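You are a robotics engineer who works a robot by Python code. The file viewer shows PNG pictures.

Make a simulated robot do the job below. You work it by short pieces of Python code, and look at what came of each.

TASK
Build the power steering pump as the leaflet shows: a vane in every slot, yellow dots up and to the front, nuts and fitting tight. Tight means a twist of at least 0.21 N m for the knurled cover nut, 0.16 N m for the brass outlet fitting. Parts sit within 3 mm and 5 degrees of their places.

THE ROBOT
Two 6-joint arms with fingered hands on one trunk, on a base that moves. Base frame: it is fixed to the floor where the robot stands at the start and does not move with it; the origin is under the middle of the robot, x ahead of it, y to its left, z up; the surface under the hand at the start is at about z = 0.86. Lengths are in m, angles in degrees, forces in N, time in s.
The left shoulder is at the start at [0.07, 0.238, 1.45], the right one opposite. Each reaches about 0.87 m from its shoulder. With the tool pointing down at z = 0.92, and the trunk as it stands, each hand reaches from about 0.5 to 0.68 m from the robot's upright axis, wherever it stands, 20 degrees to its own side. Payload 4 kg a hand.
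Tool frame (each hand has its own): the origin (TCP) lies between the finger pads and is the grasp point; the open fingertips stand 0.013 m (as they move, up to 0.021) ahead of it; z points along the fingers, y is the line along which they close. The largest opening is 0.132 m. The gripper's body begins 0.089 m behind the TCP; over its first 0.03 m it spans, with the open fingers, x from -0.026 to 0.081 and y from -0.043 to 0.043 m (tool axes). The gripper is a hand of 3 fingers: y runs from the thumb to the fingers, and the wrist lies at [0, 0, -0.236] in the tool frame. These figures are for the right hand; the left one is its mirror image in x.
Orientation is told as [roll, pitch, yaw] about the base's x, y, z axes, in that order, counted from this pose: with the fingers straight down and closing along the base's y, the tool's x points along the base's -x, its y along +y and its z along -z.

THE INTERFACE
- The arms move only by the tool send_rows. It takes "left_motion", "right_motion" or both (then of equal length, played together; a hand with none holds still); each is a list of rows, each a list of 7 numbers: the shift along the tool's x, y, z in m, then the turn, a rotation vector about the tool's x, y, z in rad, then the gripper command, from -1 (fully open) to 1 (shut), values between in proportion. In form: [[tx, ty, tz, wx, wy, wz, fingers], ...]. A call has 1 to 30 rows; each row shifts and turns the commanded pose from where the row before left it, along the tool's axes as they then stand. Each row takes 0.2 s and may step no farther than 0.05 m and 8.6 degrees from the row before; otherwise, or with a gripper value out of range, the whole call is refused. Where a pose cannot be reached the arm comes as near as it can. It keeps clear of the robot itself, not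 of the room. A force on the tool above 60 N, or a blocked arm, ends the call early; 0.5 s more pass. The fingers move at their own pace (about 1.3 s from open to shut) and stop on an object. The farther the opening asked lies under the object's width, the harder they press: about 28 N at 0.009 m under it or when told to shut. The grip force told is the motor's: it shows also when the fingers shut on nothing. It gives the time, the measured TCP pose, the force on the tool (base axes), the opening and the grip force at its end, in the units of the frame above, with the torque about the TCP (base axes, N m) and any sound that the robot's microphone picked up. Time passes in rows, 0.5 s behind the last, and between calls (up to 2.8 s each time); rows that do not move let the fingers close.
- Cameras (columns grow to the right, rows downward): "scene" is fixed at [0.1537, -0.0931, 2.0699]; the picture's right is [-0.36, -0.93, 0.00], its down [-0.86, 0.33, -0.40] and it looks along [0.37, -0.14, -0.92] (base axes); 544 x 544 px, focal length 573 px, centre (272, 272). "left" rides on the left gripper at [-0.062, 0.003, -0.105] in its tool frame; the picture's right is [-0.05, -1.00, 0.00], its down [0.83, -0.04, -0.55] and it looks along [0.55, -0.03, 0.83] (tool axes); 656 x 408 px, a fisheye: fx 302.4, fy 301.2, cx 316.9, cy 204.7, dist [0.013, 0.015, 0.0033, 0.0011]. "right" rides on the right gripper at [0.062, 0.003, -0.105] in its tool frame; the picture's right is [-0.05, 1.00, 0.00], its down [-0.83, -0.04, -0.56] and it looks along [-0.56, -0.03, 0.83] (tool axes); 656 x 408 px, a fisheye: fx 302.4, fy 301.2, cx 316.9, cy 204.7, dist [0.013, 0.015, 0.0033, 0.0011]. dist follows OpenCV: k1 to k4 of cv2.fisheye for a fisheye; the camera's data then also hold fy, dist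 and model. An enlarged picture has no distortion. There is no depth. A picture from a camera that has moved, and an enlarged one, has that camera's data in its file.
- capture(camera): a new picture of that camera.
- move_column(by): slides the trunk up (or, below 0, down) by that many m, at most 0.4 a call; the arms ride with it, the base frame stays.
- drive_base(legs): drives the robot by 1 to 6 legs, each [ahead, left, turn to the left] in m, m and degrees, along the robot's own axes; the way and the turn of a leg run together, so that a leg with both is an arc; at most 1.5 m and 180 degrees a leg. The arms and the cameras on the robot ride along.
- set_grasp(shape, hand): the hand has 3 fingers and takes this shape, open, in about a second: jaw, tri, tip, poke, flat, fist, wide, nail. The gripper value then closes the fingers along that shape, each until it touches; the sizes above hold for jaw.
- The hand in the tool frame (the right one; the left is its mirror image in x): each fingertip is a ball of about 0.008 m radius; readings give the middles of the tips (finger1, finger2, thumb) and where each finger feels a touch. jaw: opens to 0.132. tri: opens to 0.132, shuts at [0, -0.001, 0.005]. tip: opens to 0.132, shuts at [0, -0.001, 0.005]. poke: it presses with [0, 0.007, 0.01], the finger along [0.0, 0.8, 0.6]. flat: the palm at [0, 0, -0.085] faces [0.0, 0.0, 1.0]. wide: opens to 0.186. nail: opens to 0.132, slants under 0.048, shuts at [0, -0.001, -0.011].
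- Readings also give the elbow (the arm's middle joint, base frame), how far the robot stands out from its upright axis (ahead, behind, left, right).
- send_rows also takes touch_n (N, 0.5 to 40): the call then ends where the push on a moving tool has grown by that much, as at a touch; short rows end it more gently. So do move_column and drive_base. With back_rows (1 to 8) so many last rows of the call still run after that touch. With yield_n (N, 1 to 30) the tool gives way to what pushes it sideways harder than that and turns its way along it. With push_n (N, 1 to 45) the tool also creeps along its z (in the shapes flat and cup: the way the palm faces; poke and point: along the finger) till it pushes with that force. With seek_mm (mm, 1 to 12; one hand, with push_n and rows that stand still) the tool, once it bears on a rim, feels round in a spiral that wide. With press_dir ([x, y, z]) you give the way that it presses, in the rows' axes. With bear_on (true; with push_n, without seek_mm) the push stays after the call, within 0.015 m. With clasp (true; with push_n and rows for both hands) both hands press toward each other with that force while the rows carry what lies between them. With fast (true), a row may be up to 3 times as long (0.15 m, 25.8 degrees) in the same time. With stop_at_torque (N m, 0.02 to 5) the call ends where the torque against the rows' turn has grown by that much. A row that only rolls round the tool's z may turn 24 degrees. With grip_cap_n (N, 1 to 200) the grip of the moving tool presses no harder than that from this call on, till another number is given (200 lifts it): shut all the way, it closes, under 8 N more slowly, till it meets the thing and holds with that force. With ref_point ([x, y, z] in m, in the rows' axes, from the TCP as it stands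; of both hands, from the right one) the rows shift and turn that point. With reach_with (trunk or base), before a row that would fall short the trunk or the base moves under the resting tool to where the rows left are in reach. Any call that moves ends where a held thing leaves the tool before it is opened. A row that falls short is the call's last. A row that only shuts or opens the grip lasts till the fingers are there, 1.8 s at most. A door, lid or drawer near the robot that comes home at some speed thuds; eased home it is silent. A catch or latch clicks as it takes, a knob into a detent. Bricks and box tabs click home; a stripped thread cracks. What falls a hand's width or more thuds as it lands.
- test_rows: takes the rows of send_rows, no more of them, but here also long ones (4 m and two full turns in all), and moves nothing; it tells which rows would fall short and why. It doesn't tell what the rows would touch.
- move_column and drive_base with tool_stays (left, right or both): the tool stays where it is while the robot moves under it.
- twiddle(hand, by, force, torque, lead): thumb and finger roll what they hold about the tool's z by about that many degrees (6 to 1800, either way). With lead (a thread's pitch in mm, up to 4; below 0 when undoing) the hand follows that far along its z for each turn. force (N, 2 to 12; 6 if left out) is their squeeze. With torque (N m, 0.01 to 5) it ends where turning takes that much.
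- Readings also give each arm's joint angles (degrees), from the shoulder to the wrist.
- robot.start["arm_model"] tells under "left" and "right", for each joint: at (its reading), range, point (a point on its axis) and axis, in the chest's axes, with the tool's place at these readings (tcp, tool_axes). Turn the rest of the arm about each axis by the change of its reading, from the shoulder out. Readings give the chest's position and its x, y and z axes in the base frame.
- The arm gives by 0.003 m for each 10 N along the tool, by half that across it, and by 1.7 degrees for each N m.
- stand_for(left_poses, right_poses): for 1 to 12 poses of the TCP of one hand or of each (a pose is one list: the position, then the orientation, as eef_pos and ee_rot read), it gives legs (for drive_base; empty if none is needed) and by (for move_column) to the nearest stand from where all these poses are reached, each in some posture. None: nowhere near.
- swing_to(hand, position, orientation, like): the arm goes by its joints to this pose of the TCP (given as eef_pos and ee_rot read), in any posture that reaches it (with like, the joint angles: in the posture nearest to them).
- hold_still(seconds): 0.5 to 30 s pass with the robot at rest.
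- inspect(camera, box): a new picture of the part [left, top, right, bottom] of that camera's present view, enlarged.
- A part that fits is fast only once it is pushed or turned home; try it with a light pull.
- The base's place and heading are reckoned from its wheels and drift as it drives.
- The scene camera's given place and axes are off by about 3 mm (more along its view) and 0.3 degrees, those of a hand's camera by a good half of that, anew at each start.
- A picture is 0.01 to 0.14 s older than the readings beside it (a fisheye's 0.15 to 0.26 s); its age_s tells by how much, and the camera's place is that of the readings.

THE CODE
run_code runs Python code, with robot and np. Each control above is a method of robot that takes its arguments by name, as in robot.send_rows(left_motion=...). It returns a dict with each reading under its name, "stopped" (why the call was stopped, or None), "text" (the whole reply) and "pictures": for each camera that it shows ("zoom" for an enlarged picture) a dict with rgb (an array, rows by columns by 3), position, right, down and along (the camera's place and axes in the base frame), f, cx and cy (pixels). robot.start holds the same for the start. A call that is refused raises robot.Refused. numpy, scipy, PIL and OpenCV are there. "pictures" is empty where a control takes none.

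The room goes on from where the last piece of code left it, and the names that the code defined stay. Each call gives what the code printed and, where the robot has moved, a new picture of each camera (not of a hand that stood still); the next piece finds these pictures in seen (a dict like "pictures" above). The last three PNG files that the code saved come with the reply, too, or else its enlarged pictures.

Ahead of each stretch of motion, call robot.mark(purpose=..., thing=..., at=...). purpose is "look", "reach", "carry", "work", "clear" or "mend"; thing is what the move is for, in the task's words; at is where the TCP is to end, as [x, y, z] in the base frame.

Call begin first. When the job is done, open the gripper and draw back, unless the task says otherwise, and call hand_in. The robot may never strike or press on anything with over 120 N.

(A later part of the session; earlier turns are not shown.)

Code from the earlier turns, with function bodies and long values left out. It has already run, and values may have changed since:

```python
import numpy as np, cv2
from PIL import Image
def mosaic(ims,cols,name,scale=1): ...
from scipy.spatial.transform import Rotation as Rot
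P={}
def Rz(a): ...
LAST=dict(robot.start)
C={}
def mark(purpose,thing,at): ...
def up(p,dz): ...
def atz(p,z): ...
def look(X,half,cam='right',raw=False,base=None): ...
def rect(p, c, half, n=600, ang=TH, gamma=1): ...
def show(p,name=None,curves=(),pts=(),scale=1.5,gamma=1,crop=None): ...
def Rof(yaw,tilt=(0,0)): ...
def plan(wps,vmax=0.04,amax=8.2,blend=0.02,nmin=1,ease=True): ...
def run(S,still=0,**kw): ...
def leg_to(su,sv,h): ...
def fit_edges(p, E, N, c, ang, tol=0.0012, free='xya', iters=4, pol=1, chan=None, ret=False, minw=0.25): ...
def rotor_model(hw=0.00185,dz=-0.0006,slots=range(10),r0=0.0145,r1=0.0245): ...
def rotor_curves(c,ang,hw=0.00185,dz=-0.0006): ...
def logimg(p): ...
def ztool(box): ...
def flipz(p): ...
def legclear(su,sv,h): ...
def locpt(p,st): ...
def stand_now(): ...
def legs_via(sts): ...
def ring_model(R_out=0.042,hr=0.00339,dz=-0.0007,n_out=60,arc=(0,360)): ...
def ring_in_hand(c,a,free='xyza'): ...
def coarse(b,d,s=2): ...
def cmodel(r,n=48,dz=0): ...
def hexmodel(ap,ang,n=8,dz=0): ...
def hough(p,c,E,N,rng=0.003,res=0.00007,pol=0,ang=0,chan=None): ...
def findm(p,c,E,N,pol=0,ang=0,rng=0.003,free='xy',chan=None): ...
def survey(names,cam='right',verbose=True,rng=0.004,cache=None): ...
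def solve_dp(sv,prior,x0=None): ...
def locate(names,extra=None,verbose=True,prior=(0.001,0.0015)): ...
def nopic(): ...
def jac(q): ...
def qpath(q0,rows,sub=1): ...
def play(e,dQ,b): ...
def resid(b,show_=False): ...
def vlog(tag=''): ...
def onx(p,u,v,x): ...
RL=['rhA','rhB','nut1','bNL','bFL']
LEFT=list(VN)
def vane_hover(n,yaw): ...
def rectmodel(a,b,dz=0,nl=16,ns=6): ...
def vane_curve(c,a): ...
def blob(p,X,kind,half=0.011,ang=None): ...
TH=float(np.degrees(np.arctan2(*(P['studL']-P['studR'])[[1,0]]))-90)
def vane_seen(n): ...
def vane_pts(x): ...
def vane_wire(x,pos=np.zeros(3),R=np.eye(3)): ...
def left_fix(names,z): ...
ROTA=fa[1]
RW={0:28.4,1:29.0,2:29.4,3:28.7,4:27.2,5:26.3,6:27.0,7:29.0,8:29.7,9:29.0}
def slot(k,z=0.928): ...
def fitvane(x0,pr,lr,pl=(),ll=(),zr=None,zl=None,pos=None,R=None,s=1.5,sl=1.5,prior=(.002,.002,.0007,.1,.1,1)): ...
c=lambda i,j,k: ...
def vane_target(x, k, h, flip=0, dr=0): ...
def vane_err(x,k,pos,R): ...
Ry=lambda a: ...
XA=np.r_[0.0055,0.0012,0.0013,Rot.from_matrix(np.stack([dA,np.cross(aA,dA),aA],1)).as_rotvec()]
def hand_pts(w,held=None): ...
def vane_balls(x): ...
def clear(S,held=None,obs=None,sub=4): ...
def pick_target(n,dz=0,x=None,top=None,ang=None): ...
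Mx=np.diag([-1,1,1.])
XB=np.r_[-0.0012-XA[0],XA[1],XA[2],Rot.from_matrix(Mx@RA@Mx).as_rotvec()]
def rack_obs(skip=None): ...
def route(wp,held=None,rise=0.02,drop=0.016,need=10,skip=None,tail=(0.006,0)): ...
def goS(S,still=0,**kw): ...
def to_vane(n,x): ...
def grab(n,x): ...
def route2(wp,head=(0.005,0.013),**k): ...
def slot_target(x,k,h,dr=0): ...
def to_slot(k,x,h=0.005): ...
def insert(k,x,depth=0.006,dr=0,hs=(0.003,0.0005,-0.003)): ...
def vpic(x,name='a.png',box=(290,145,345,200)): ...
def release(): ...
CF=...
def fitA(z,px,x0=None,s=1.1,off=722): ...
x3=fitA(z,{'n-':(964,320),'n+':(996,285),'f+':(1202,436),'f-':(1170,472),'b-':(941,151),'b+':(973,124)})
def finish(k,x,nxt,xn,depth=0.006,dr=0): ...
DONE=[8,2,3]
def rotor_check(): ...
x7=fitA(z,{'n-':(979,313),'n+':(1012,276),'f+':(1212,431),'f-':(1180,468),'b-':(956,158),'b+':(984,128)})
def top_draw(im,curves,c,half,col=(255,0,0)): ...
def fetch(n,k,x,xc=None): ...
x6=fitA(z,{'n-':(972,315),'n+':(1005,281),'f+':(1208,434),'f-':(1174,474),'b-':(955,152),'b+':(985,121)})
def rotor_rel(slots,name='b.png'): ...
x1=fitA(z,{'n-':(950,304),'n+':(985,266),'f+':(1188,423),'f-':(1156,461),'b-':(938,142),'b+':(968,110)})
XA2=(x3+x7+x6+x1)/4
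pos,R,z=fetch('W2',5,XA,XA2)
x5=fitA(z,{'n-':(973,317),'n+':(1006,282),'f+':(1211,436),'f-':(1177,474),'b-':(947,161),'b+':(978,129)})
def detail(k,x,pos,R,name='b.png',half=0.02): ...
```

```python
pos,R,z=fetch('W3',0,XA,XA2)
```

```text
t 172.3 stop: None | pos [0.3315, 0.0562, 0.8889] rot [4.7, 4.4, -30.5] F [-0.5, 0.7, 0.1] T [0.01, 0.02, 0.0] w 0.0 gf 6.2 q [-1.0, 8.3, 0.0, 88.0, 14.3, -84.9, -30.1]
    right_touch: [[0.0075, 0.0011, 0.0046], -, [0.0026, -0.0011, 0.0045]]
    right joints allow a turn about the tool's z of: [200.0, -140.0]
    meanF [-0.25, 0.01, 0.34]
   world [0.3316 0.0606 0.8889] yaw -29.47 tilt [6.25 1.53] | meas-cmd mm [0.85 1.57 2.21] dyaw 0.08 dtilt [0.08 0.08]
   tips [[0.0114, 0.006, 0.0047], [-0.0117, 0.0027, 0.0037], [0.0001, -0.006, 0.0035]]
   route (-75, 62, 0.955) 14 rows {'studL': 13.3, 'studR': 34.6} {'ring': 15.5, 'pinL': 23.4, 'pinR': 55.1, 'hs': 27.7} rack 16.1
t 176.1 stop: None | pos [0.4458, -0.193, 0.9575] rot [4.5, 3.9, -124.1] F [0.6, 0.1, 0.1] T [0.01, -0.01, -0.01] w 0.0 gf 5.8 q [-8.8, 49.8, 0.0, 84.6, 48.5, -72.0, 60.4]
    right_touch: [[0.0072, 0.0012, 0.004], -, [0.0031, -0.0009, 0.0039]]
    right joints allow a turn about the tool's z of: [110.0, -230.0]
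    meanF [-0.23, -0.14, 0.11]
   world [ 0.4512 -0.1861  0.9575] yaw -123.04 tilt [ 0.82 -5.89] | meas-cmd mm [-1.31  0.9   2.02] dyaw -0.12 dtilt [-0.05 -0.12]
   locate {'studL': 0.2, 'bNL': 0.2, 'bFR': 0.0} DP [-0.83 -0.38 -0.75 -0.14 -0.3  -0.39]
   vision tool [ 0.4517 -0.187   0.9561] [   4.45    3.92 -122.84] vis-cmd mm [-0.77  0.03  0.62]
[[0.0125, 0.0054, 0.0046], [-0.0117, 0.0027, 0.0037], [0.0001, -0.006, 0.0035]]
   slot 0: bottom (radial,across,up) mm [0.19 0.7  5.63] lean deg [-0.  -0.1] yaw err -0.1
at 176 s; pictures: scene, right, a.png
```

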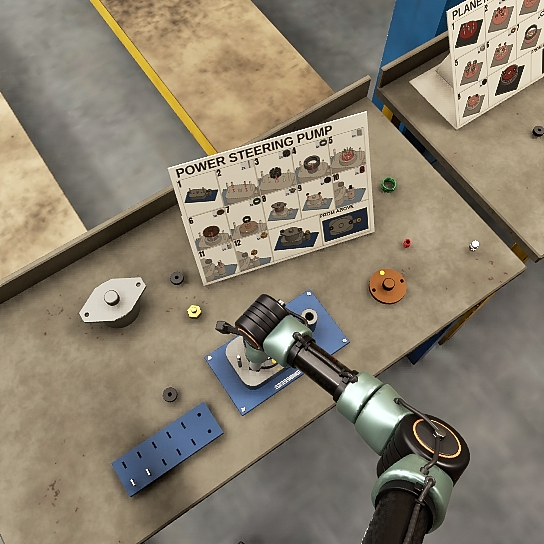

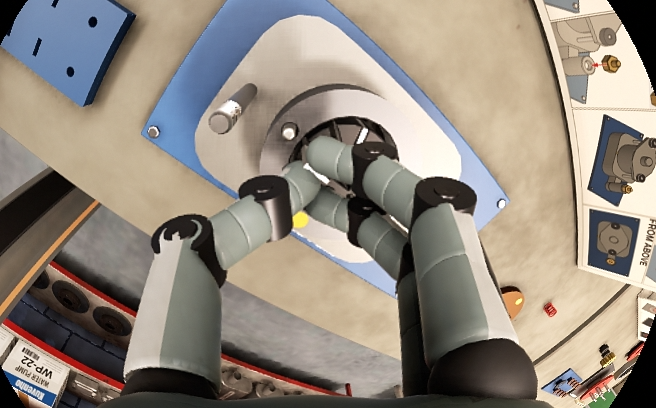

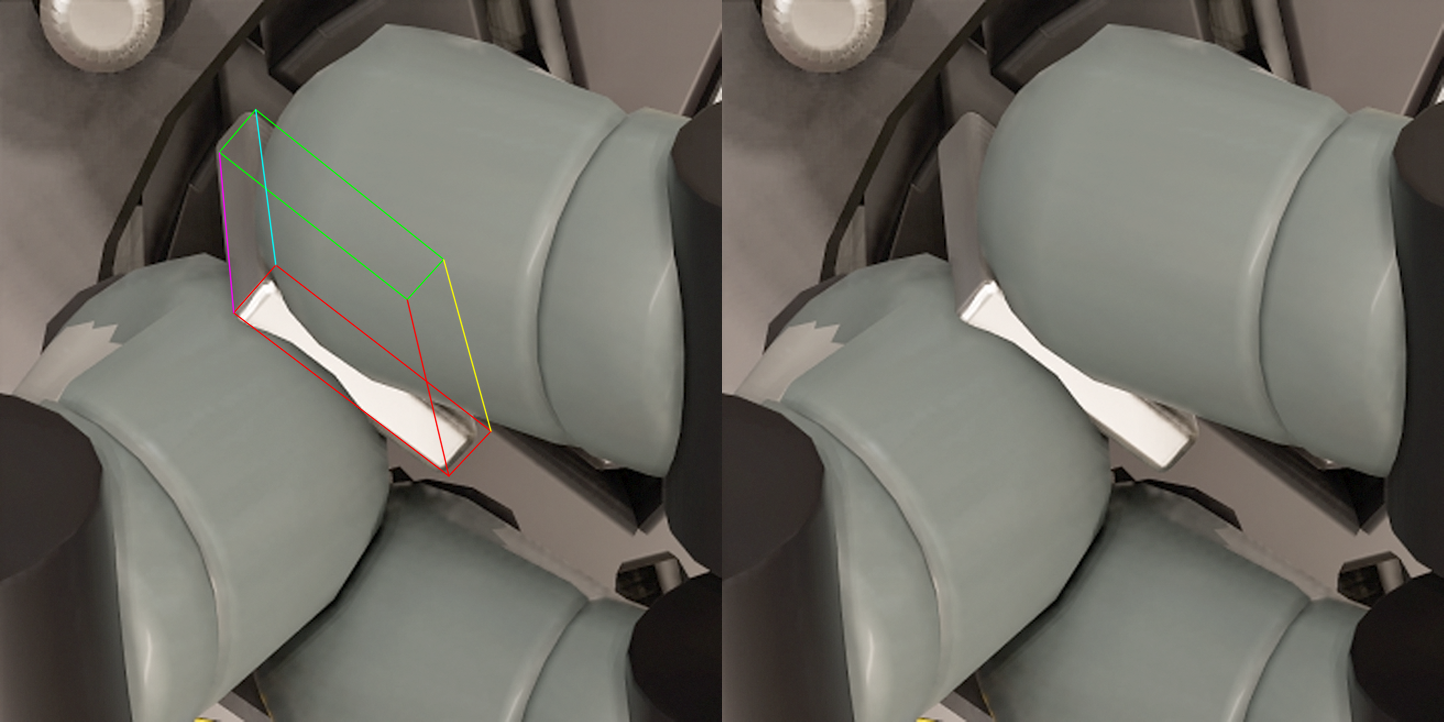

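```python
x0_=fitA(z,{'n-':(959,317),'n+':(992,281),'f+':(1197,432),'f-':(1164,470),'b-':(939,145),'b+':(972,112)})
vane_err(x0_,0,pos,R)
RA2=Rot.from_rotvec(XA2[3:]).as_matrix()
XB2=np.r_[-0.0012-XA2[0],XA2[1],XA2[2],Rot.from_matrix(Mx@RA2@Mx).as_rotvec()]
XB=(XB+XB2)/2
print(XB,XB2)
if finish(0,x0_,'W5',XB,depth=0.006,dr=-0.0002): DONE.append(0)
```

```text
top [4.9  1.22 1.41] bot [ 4.04 -0.41 22.83] yaw -46.4 axis [-2.3 -4.4] dpos [0. 0. 0.] res [-1.2  0.3 -0.3 -1.7  1.5  1.4  0.5  0.7 -0.1  1.4 -0.4 -1.8]
   slot 0: bottom (radial,across,up) mm [0.74 0.56 5.64] lean deg [ 1.1 -1.2] yaw err 0.3
[-0.0064  0.0014  0.0014  0.1023  0.0372  0.7755] [-0.0062  0.0015  0.0014  0.0993  0.0332  0.8048]
t 177.7 stop: None | pos [0.4475, -0.1951, 0.9456] rot [4.2, 2.0, -124.6] F [0.6, 0.0, -0.1] T [0.02, 0.01, -0.01] w 0.0 gf 6.6 q [-5.8, 46.6, 0.0, 81.3, 44.9, -74.2, 58.7]
    right_touch: [[0.0067, 0.0016, 0.0044], -, [0.0031, -0.0002, 0.0039]]
    right joints allow a turn about the tool's z of: [110.0, -230.0]
    meanF [0.03, 0.12, -0.29]
   world [ 0.453  -0.1882  0.9456] yaw -123.46 tilt [-0.64 -4.61] | meas-cmd mm [ 0.09 -0.94  0.98] dyaw -0.27 dtilt [-0.18  0.31]
   locate {'studL': 0.2, 'bNL': 0.3, 'bFR': 0.7} DP [-0.82 -0.82  0.03  1.26  0.2  -2.48]
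   vision tool [ 0.4528 -0.1874  0.9433] [   4.26    2.03 -123.31] vis-cmd mm [-0.06 -0.1  -1.28]
   slot 0: bottom (radial,across,up) mm [-0.35  0.18 -7.31] lean deg [-0.1  0.3] yaw err -0.2
t 178.8 stop: None | pos [0.4484, -0.1947, 0.9468] rot [4.2, 2.0, -124.6] F [0.2, 0.0, -0.3] T [0.04, -0.02, 0.0] w 0.0072 gf 0.2 q [-5.7, 46.8, 0.0, 81.4, 45.1, -74.4, 58.8]
    right joints allow a turn about the tool's z of: [110.0, -230.0]
    meanF [0.25, -0.15, 0.16]
   world [ 0.4538 -0.1878  0.9468] yaw -123.46 tilt [-0.64 -4.61] | meas-cmd mm [ 1.04 -0.42  2.47] dyaw -0.07 dtilt [0.01 0.06]
   route (-60, 62, 0.955) 13 rows {'studL': 10.4, 'studR': 29.5} {'ring': 18.0, 'pinL': 21.3, 'pinR': 57.9, 'hs': 32.4} rack -2.2
t 181.9 stop: None | pos [0.3101, 0.1186, 0.8928] rot [-4.2, 4.1, -123.9] F [-0.1, -0.7, -0.1] T [0.0, 0.01, 0.0] w 0.0093 gf 0.1 q [1.3, -2.2, 0.0, 86.9, 3.5, -86.3, 63.4]
    right_touch: [-, -, [0.0037, -0.0073, 0.007]]
    right joints allow a turn about the tool's z of: [110.0, -230.0]
    meanF [-0.03, 0.05, 0.22]
   world [0.3089 0.1225 0.8928] yaw -122.53 tilt [5.72 1.33] | meas-cmd mm [ 0.19 -0.27  3.1 ] dyaw -0.27 dtilt [-0.15 -0.3 ]
   locate {'nut1': 0.0} DP [-0.03  0.35  0.05 -0.1  -0.03  0.14]
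   vision tool [0.3083 0.1227 0.8921] [  -4.22    4.26 -122.67] vis-cmd mm [-0.43 -0.11  2.38]
at 182 s; pictures: scene, right, a.png
```

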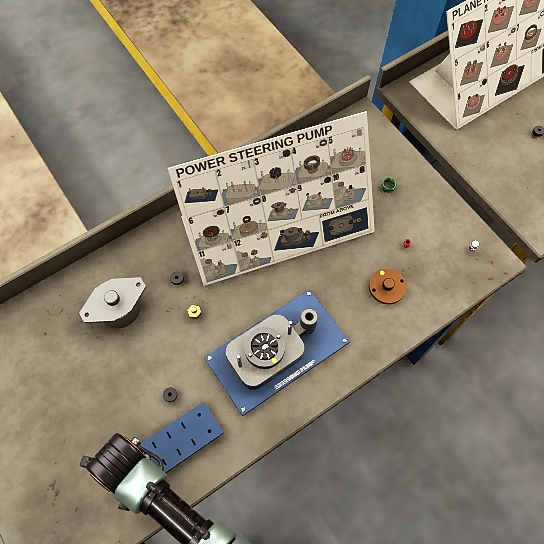

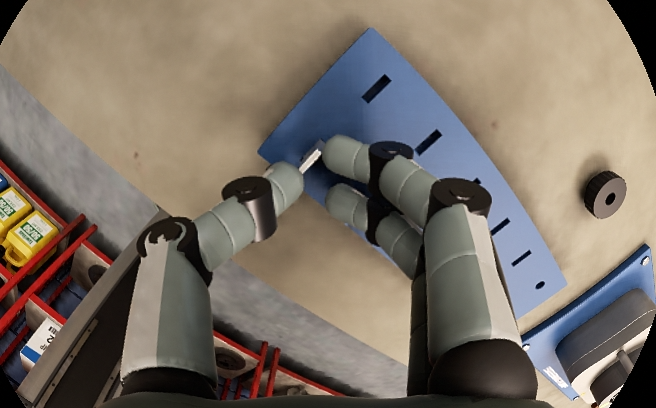

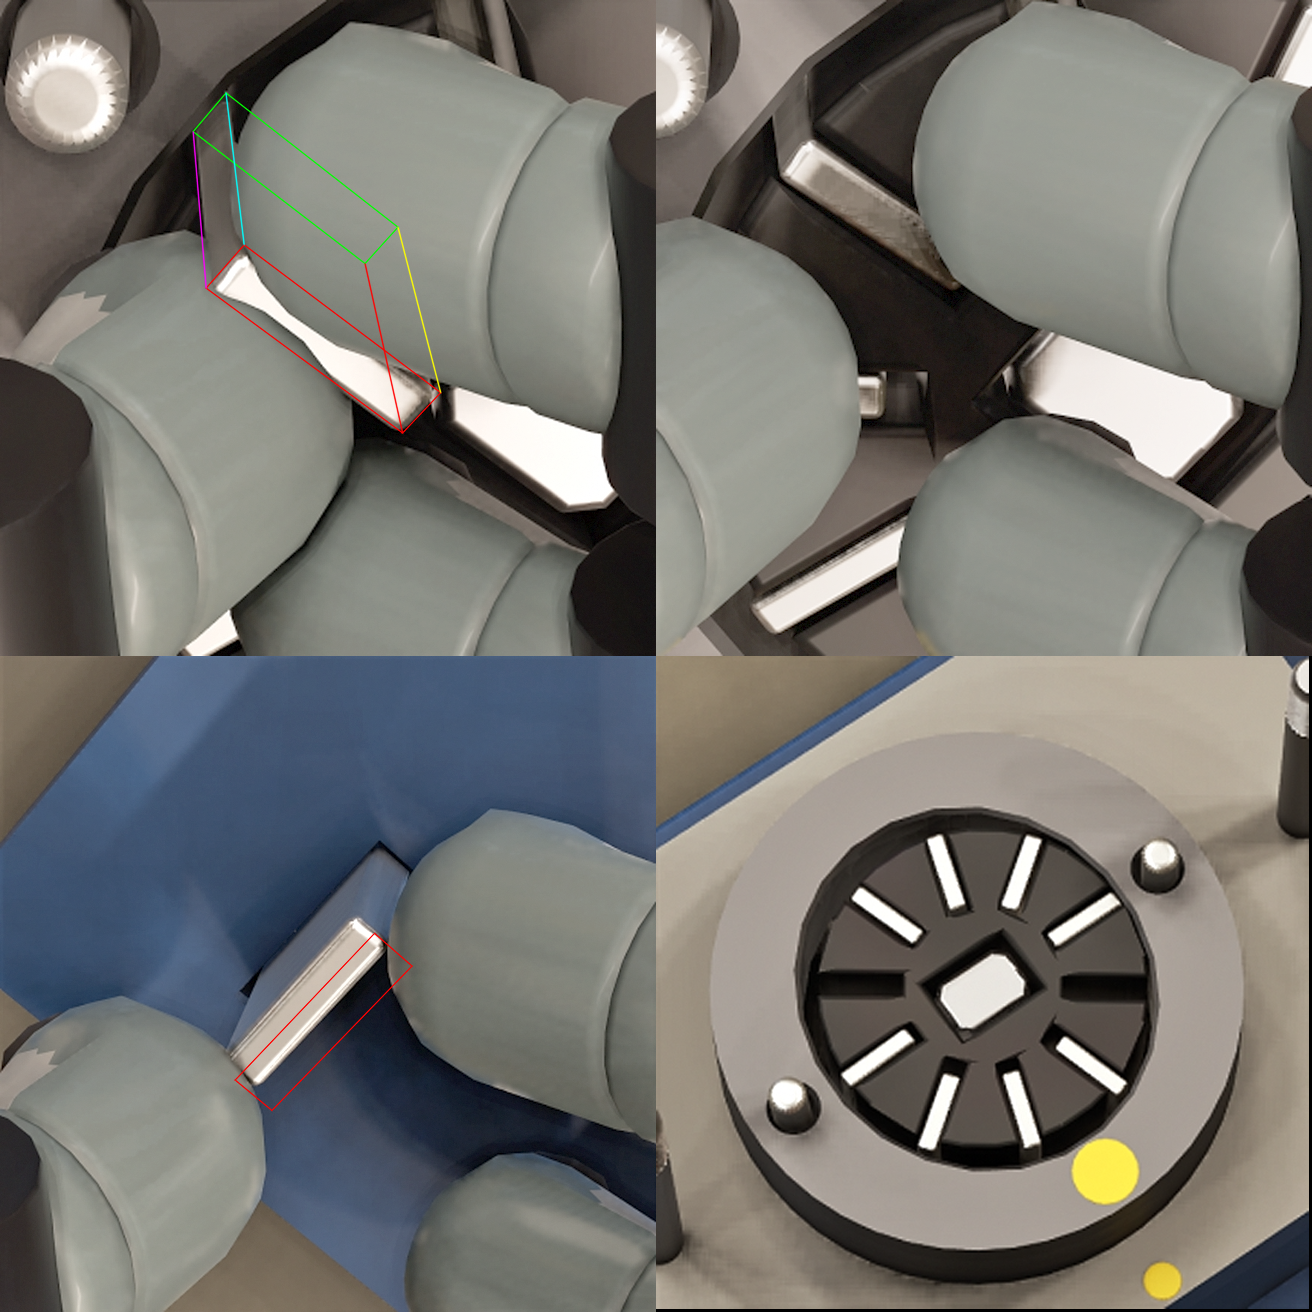

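```python
ims=[]
for cam in('left','right','scene'):
    zz=look(P['W4'],0.035,cam);ims.append(show(zz,curves=[vane_curve(P['W4'],TH),vane_curve(P['W5'],TH)],scale=1.0,gamma=.7))
mosaic(ims,3,'a.png')
```

```text
at 182 s; pictures: a.png
```

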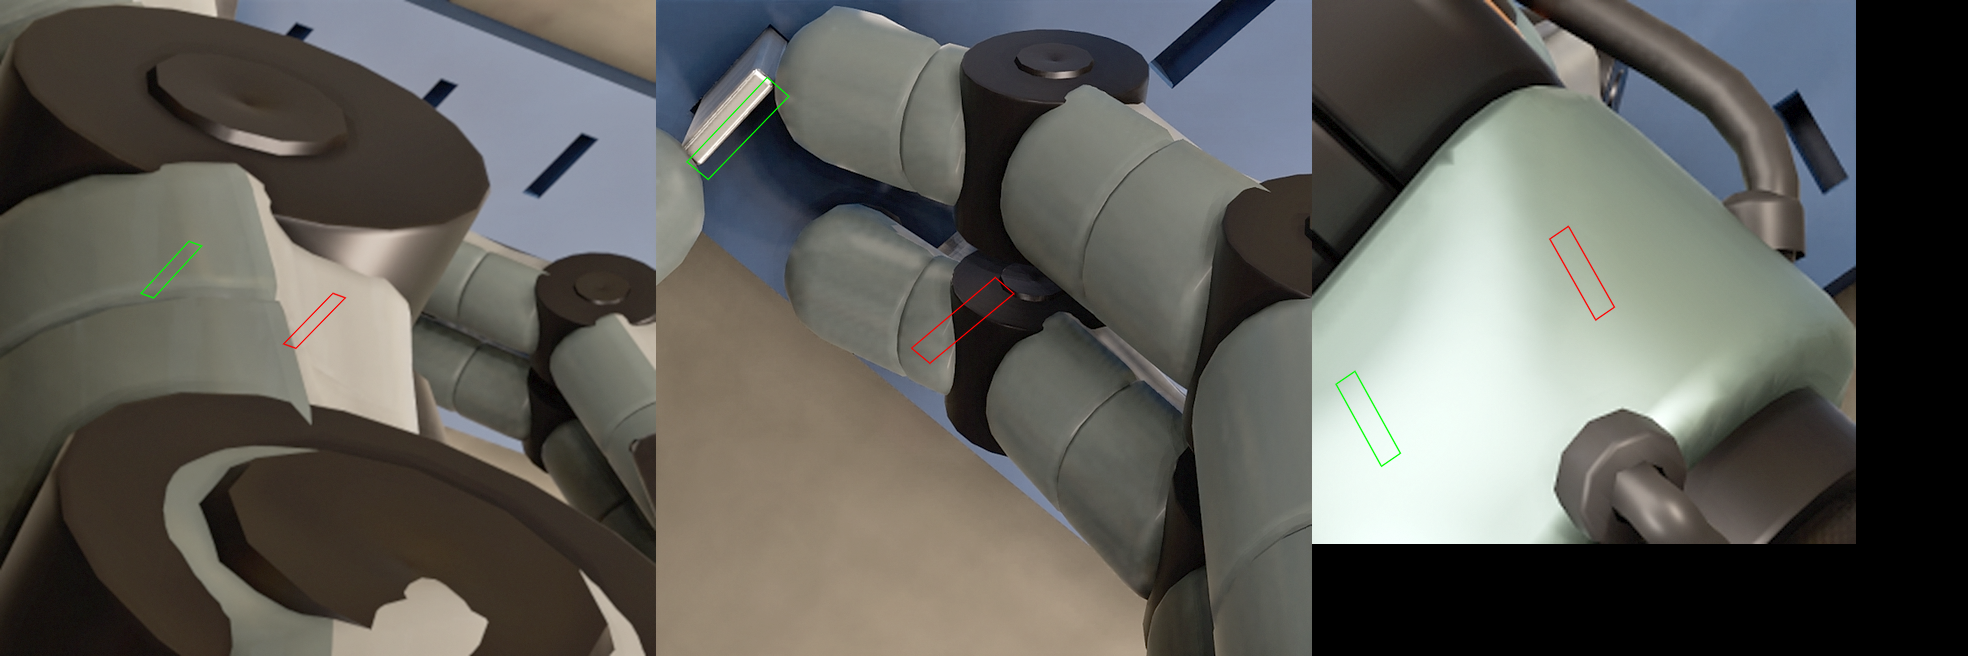

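```python
def pick_wp(n,dz,x,top=None):
    wp=pick_target(n,dz,x,top=top,ang=TH if x[0]>0 else TH+180);return wp
def to_vane(n,x):
    wp=pick_wp(n,0.003,x);S=route(wp,skip=n)
    if rack_obs(n): assert min(clear(S,None,rack_obs(n)).values())>2
    mark('reach','vane',wp[0]);goS(S,still=2)
    locate(RL+[m for m in LEFT if m!=n]);return vlog('at '+n)
def grab(n,x,top=None):
    wp=pick_wp(n,0,x,top);s=np.r_[wp[0],wp[1],wp[2],wp[3]];s2=s.copy();s2[4]=0
    mark('reach','vane',wp[0]);r=run([s,s2],still=2,grip_cap_n=6);print('   tips',r['right_fingertips']);LEFT.remove(n);return r
wp=pick_wp('W5',0.003,XB);print(wp)
S=plan([(up(C['p'],0.013),),(atz(wp[0],C['p'][2]+0.013),wp[1],None,wp[3])],blend=0.004,vmax=0.012,amax=6,ease=False)
S=np.r_[S,[S[-1]+[0,0,-0.008,0,0,0,0]],[np.r_[wp[0],wp[1],wp[2],wp[3]]]]
print(S.round(4));print(clear(S[2:],None,rack_obs(),sub=1),clear(S[-1:],None,rack_obs(),sub=1))
```

```text
(array([0.3133, 0.1354, 0.8897]), np.float64(-122.26488330083338), 0.008, array([-5.863 , -1.6258]))
[[   0.3085    0.1232    0.9035 -122.5064    0.008     5.3576    1.1323]
 [   0.3109    0.1293    0.9051 -122.3856    0.008    -0.2527   -0.2467]
 [   0.3133    0.1354    0.9051 -122.2649    0.008    -5.863    -1.6258]
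 [   0.3133    0.1354    0.8971 -122.2649    0.008    -5.863    -1.6258]
 [   0.3133    0.1354    0.8897 -122.2649    0.008    -5.863    -1.6258]]
{'W4-1': 12.6, 'W40': 11.0, 'W41': 10.2, 'W5-1': 2.2, 'W50': 0.5, 'W51': 0.2} {'W4-1': 12.6, 'W40': 11.0, 'W41': 10.2, 'W5-1': 2.2, 'W50': 0.5, 'W51': 0.2}
at 182 s; pictures: none, as the robot has not moved
```

```python
mark('mend','vane',wp[0]);goS(S,still=2)
locate(RL+['W4']);pos,R=vlog('at W5')
zr=look(P['W5']-[0,0,0.005],0.02);f=vane_seen('W5');print(((f[0]-P['W5'])*1000).round(2),f[1:])
show(zr,'a.png',curves=[vane_curve(P['W5'],TH),vane_curve(f[0],f[1])],scale=1.4,gamma=0.7)
```

```text
t 184.1 stop: None | pos [0.3146, 0.1317, 0.8896] rot [3.8, -3.4, -123.5] F [0.3, -0.6, -0.2] T [0.01, 0.0, -0.01] w 0.0093 gf 0.2 q [5.8, -9.5, 0.0, 80.2, -14.4, -87.5, 65.1]
    right joints allow a turn about the tool's z of: [100.0, -230.0]
    meanF [0.13, -0.04, 0.01]
   world [0.3132 0.1357 0.8896] yaw -122.17 tilt [-4.9 -1.4] | meas-cmd mm [-0.11  0.34 -0.1 ] dyaw 0.09 dtilt [0.96 0.23]
   locate {'nut1': 1.5, 'bFL': 1.4} DP [ 1.02  0.99  1.27  0.93 -1.32 -1.33]
   vision tool [0.313  0.1344 0.8889] [   3.91   -3.32 -122.16] vis-cmd mm [-0.25 -0.94 -0.84]
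[ 1.44 -0.25  0.  ] (np.float64(14.797114754383562), np.float64(0.4393327197285567), 0.8636363636363636)
at 184 s; pictures: scene, right, a.png
```

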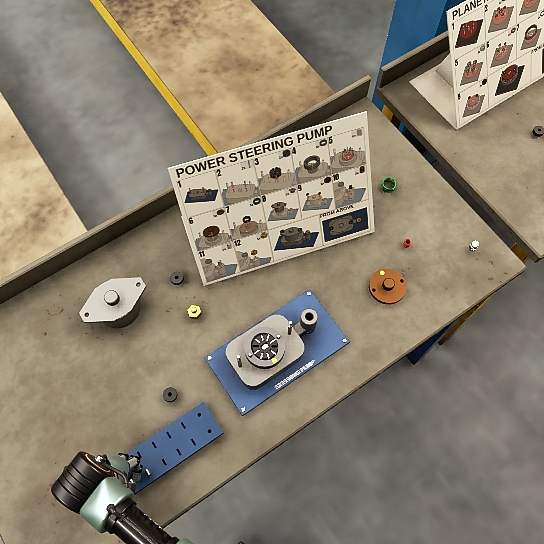

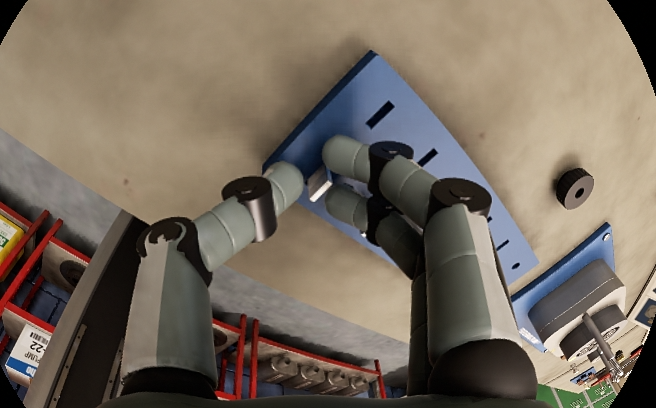

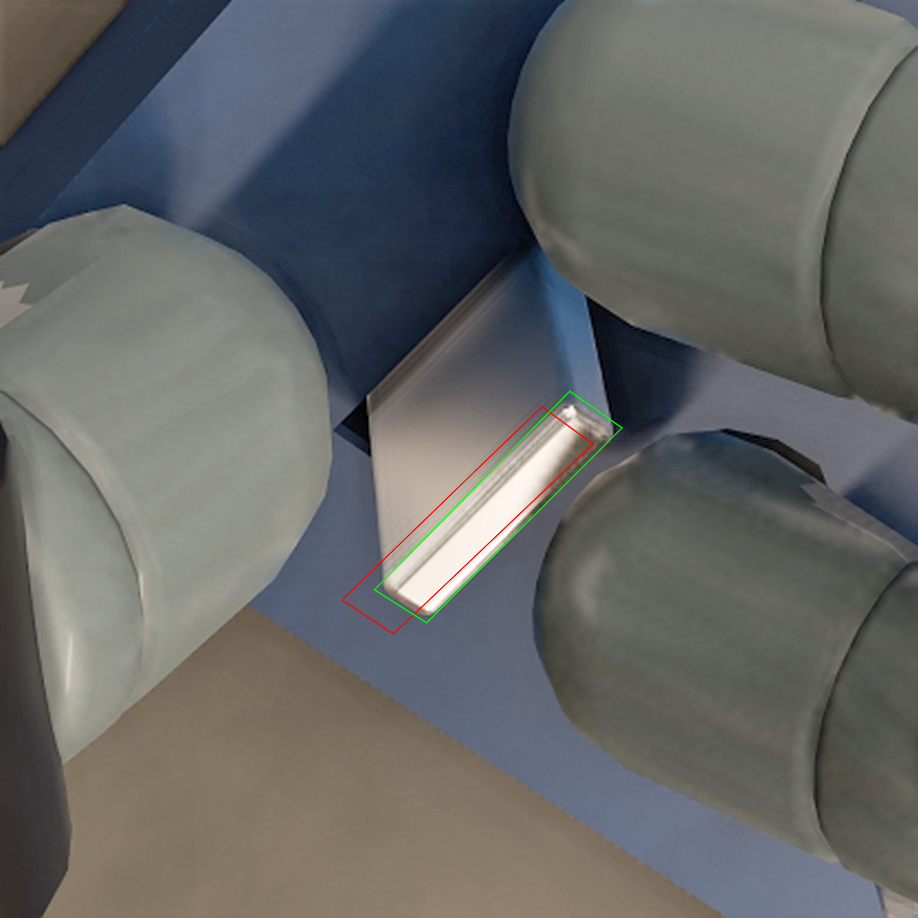

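```python
def grab_here(n,x,top):
    p=top-Rof(C['yaw'],C['tilt'])@x[:3];s=np.r_[p,C['yaw'],C['w'],C['tilt']];s2=s.copy();s2[4]=0
    mark('reach','vane',p);r=run([s,s2],still=2,grip_cap_n=6);print('   tips',r['right_fingertips']);LEFT.remove(n);return r
r=grab_here('W5',XB,P['W5']+(f[0]-P['W5'])*0.8)
z0=ztool([298,160,353,215])
pos,R=to_slot(9,XB2);print(LAST['right_fingertips']);z=vpic(XB2,box=(298,160,353,215));vane_err(XB2,9,pos,R)
show(z0,'b.png',curves=vane_wire(XB2),scale=1.1,gamma=.7)
```

```text
t 185.4 stop: None | pos [0.3173, 0.1309, 0.8879] rot [3.8, -3.5, -123.5] F [-0.5, 0.1, -0.4] T [0.02, 0.0, 0.01] w 0.0 gf 6.2 q [6.1, -9.4, 0.0, 79.5, -14.3, -87.1, 65.2]
    right_touch: [-, [-0.0074, 0.0013, 0.0036], [-0.0019, -0.0012, 0.0039]]
    right joints allow a turn about the tool's z of: [100.0, -230.0]
    meanF [-0.09, 0.31, 0.64]
   world [0.3159 0.135  0.8879] yaw -122.17 tilt [-4.98 -1.35] | meas-cmd mm [ 1.47 -0.2   1.1 ] dyaw -0.12 dtilt [-0.09  0.2 ]
   tips [[0.0119, 0.0034, 0.0047], [-0.0129, 0.0058, 0.0049], [-0.0003, -0.0065, 0.0033]]
   route (-45, 30, 1.0) 13 rows {'studL': 10.4, 'studR': 61.9} {'ring': 42.8, 'pinL': 42.3, 'pinR': 68.2, 'hs': 56.7} rack 16.4
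t 189.9 stop: None | pos [0.4617, -0.1851, 0.9565] rot [3.9, -3.9, -67.8] F [0.4, 0.2, -0.4] T [0.03, 0.02, 0.0] w 0.0 gf 5.8 q [-2.3, 45.2, 0.0, 81.1, 41.7, -77.5, 1.9]
    right_touch: [-, [-0.0071, 0.0007, 0.0036], [-0.0019, -0.0009, 0.0031]]
    right joints allow a turn about the tool's z of: [170.0, -170.0]
    meanF [0.01, 0.02, -0.27]
   world [ 0.4669 -0.1779  0.9565] yaw -66.45 tilt [-2.02 -5.13] | meas-cmd mm [1.54 1.4  1.1 ] dyaw 0.15 dtilt [-0.2   0.42]
   locate {'hdot': 0.5, 'studL': 0.1, 'studR': 0.7, 'valve': 0.4, 'rdot2': 0.5} DP [ 0.24  0.66  1.35 -0.15  0.21 -1.38]
   vision tool [ 0.4669 -0.1792  0.955 ] [  3.92  -3.83 -66.43] vis-cmd mm [ 1.47  0.06 -0.44]
[[0.0119, 0.0034, 0.0047], [-0.0119, 0.0051, 0.0055], [-0.0003, -0.0065, 0.0033]]
   slot 9: bottom (radial,across,up) mm [ 0.53 -1.21  4.54] lean deg [-0.3  0.3] yaw err 0.3
at 190 s; pictures: scene, right, a.png, b.png
```

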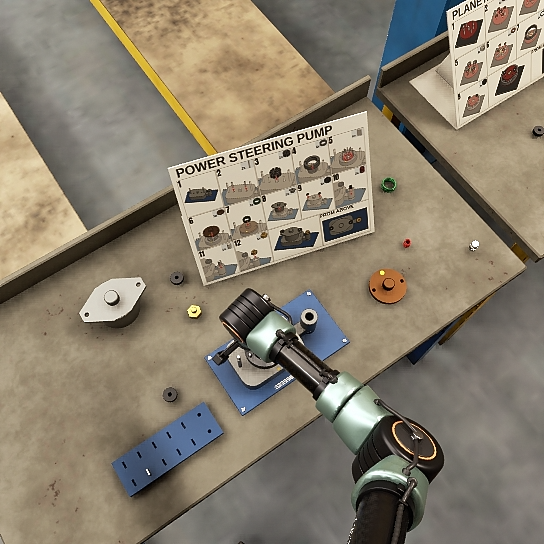

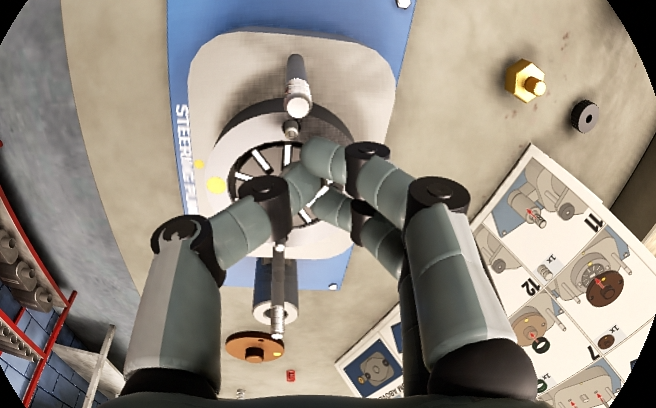

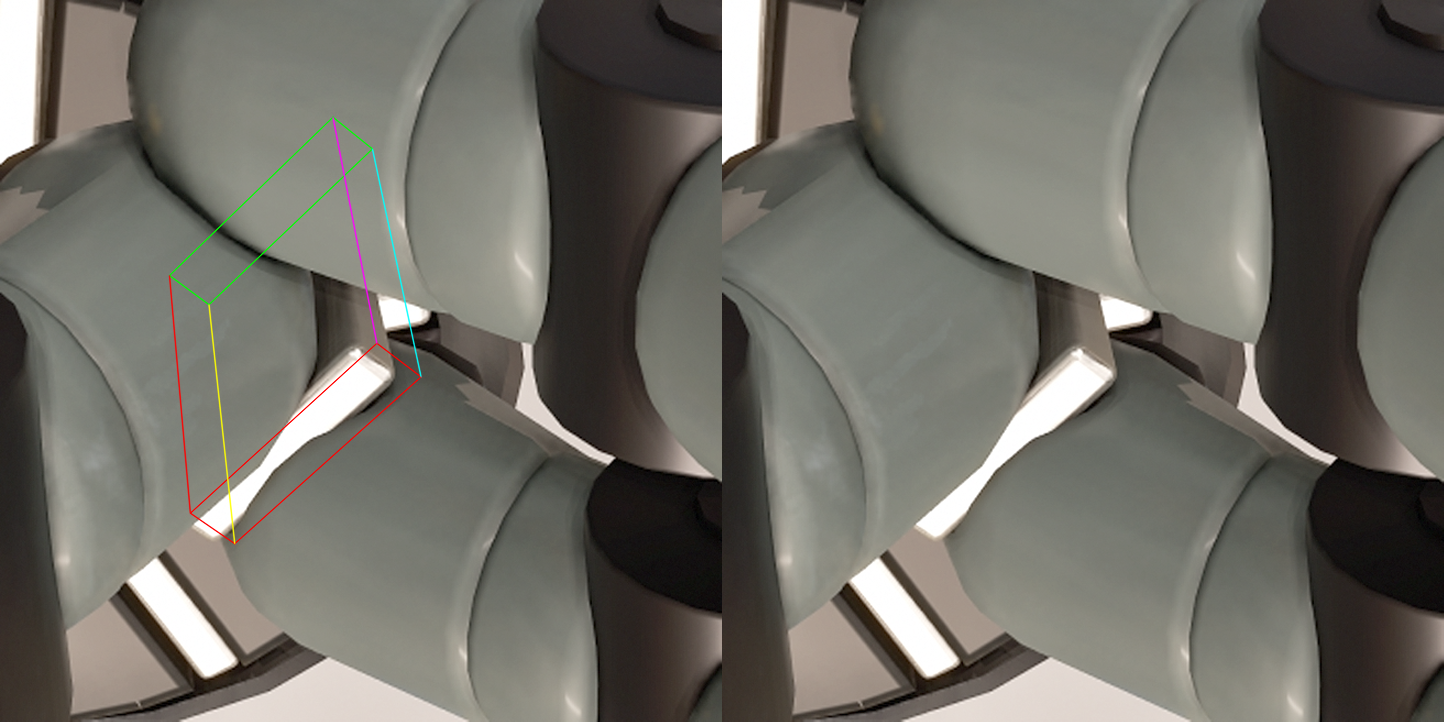

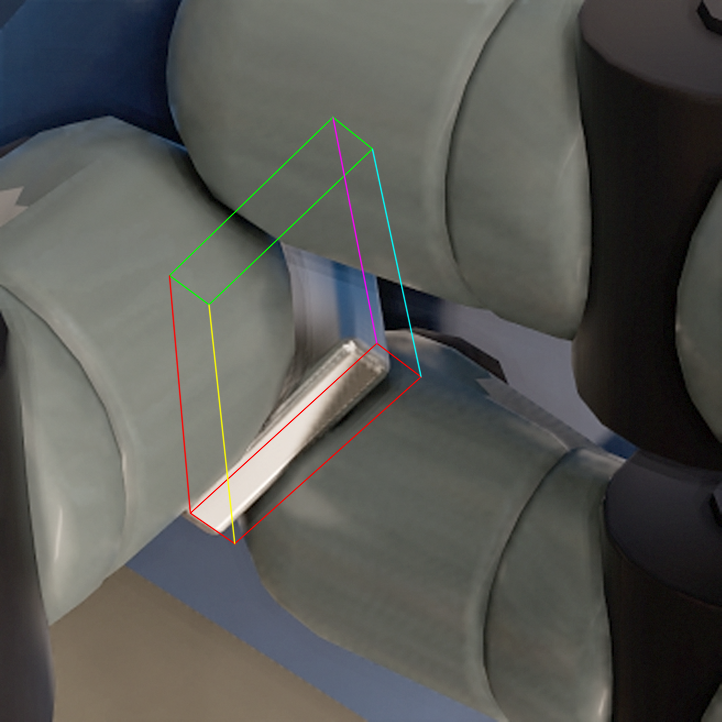

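```python
def fitB(z,px,edge,s=1.1,off=722):
    x,_=fitvane(XB2,[(np.array(CF[k])/1000,(q[0]-off,q[1])) for k,q in px.items()],[(([.0063,.0014,0.001],[.0063,.0014,.02]),(q[0]-off,q[1])) for q in edge],zr=z,s=s,prior=(.002,.002,.00015,.012,.012,.3));return x
x9=fitB(z,{'n-':(1078,350),'n+':(1113,374),'f+':(940,541),'f-':(911,521)},[(1115,364),(1099,294)])
vane_err(x9,9,pos,R);z=vpic(x9,box=(298,160,353,215))
zl=look(slot(9,0.94),0.016,'left',raw=True);zl=left_fix(['hdot','rdot2','studL','valve','bNL','bFL','nut1'],zl)
mosaic([show(zl,scale=1.3,gamma=.6,curves=vane_wire(x9,pos+[0,0,0.001],R)),show(zl,scale=1.3,gamma=.6)],2,'b.png')
```

```text
top [-6.21  0.67  1.49] bot [-4.73 -1.32 22.85] yaw 43.5 axis [ 4.  -5.3] dpos [0. 0. 0.] res [-1.5 -0.5  0.5  0.7  2.5  1.2 -3.1 -0.9 -0.9 -0.9]
   slot 9: bottom (radial,across,up) mm [-0.33 -0.38  4.44] lean deg [-0.9  1.1] yaw err 2.8
   left fix ['hdot', 'nut1'] [-0.25 -0.57  0.57  0.47 -0.37 -1.67] 0.1
at 190 s; pictures: a.png, b.png
```

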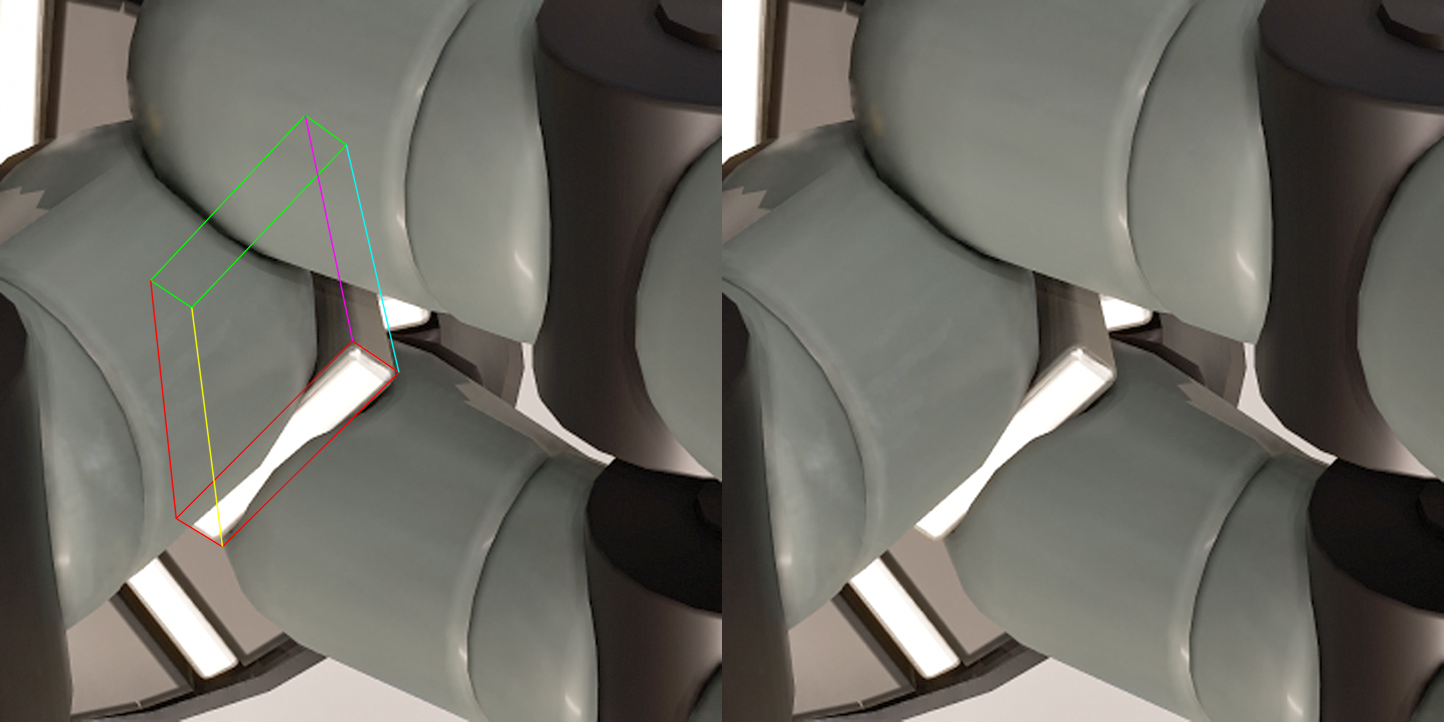

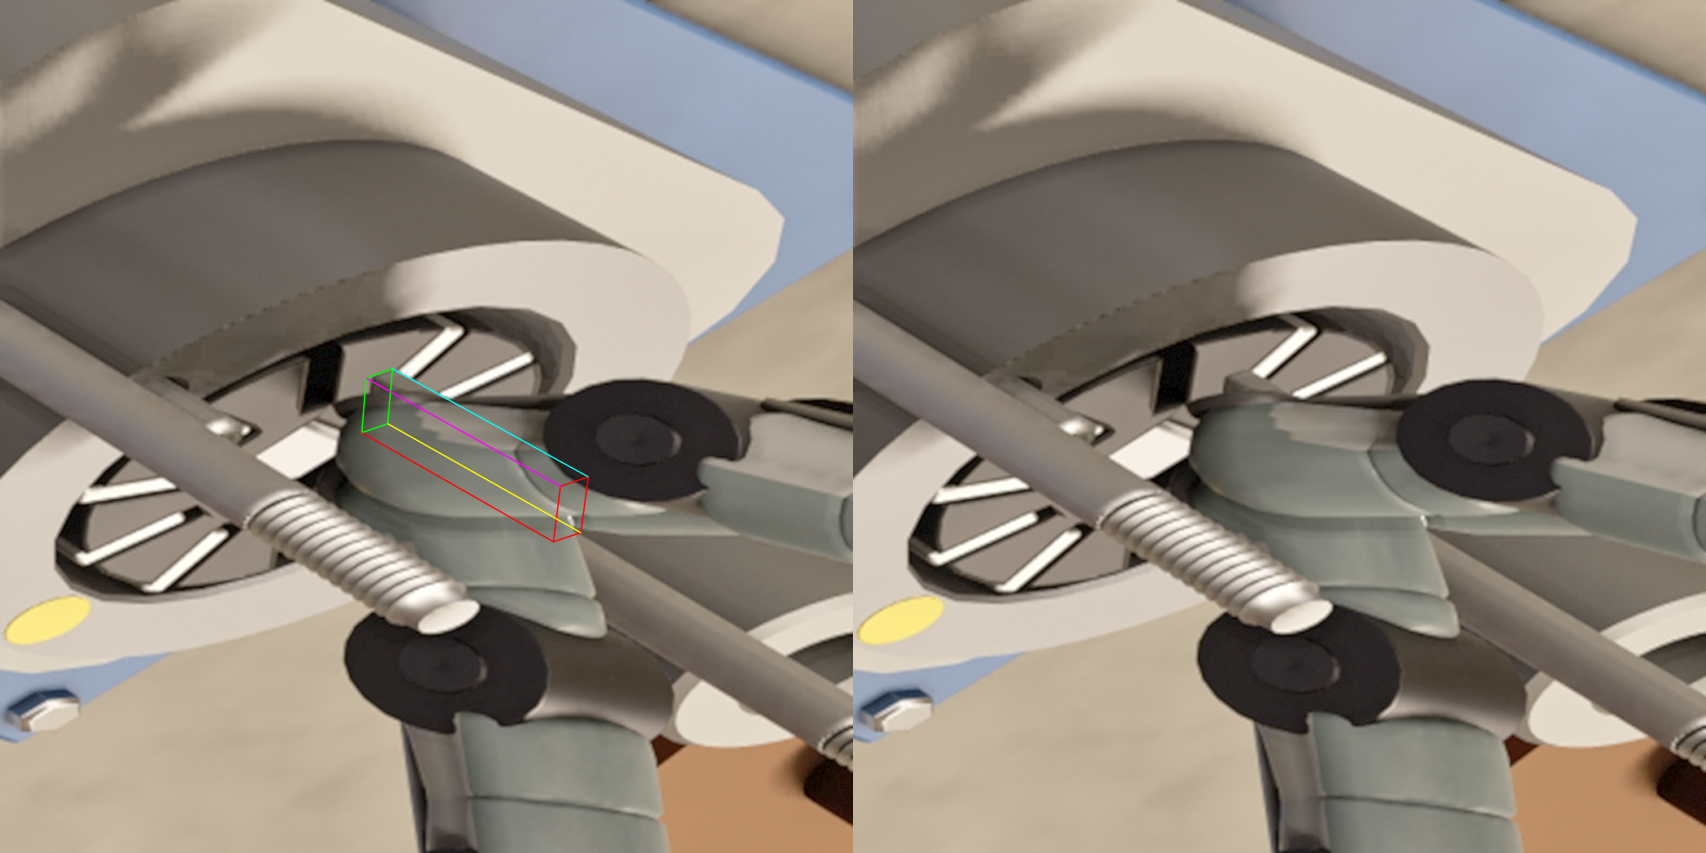

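```python
if finish(9,x9,'W4',XB,depth=0.0055): DONE.append(9)
f=vane_seen('W4');print(((f[0]-P['W4'])*1000).round(2),f[1:])
```

```text
t 191.6 stop: None | pos [0.4604, -0.1852, 0.9459] rot [5.2, -3.9, -70.7] F [-0.6, -0.2, 0.3] T [0.05, 0.0, -0.02] w 0.0 gf 5.9 q [-3.0, 44.2, 0.0, 80.6, 40.5, -75.2, 4.6]
    right_touch: [-, [-0.0065, 0.0008, 0.0046], [-0.0014, -0.0011, 0.0045]]
    right joints allow a turn about the tool's z of: [160.0, -170.0]
    meanF [-0.25, -0.06, -0.32]
   world [ 0.4656 -0.178   0.9459] yaw -69.31 tilt [-1.82 -6.24] | meas-cmd mm [-0.76  0.78  0.91] dyaw -0.14 dtilt [0.01 0.13]
   locate {'hdot': 0.5, 'studL': 0.8, 'studR': 0.4, 'valve': 0.8, 'bFR': 0.7, 'rdot2': 0.3} DP [-0.56 -0.07 -0.6  -0.68 -0.83 -1.26]
   vision tool [ 0.4655 -0.1777  0.9458] [  5.22  -3.81 -69.3 ] vis-cmd mm [-0.88  1.14  0.8 ]
   slot 9: bottom (radial,across,up) mm [ 0.74  1.31 -4.72] lean deg [0.1 0.2] yaw err 0.0
t 192.7 stop: None | pos [0.46, -0.1851, 0.9484] rot [5.2, -3.9, -70.7] F [0.3, 0.3, 0.0] T [-0.02, 0.02, 0.02] w 0.008 gf 0.1 q [-3.1, 44.4, 0.0, 80.7, 40.7, -75.3, 4.6]
    right joints allow a turn about the tool's z of: [160.0, -170.0]
    meanF [-0.05, -0.12, -0.11]
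   world [ 0.4652 -0.1779  0.9484] yaw -69.31 tilt [-1.82 -6.24] | meas-cmd mm [-0.29 -0.27  1.61] dyaw -0.18 dtilt [-0.11 -0.  ]
   route (-45, 30, 1.012) 13 rows {'studL': 10.9, 'studR': 63.5} {'ring': 53.6, 'pinL': 46.7, 'pinR': 65.4, 'hs': 65.2} rack None
t 196.1 stop: None | pos [0.3238, 0.0998, 0.8899] rot [4.7, -4.0, -123.9] F [0.0, -0.8, 1.0] T [-0.03, -0.03, 0.01] w 0.0071 gf 0.1 q [4.4, -5.7, 0.0, 82.5, -11.8, -88.4, 64.5]
    right joints allow a turn about the tool's z of: [100.0, -230.0]
    meanF [0.16, 0.08, -0.21]
   world [0.323  0.104  0.8899] yaw -122.52 tilt [-5.9 -1.8] | meas-cmd mm [1.99 1.76 0.14] dyaw -0.26 dtilt [-0.04 -0.18]
   locate {'rhA': 1.5, 'nut1': 1.6, 'bFL': 1.8} DP [-0.62  0.07 -1.03  1.76 -0.49 -1.19]
   vision tool [0.3219 0.1036 0.8886] [   4.8    -3.95 -122.49] vis-cmd mm [ 0.89  1.37 -1.11]
[-0.06  0.06  0.  ] (np.float64(12.04021579002629), np.float64(0.47056127532089176), 0.75)
at 196 s; pictures: scene, right, a.png
```

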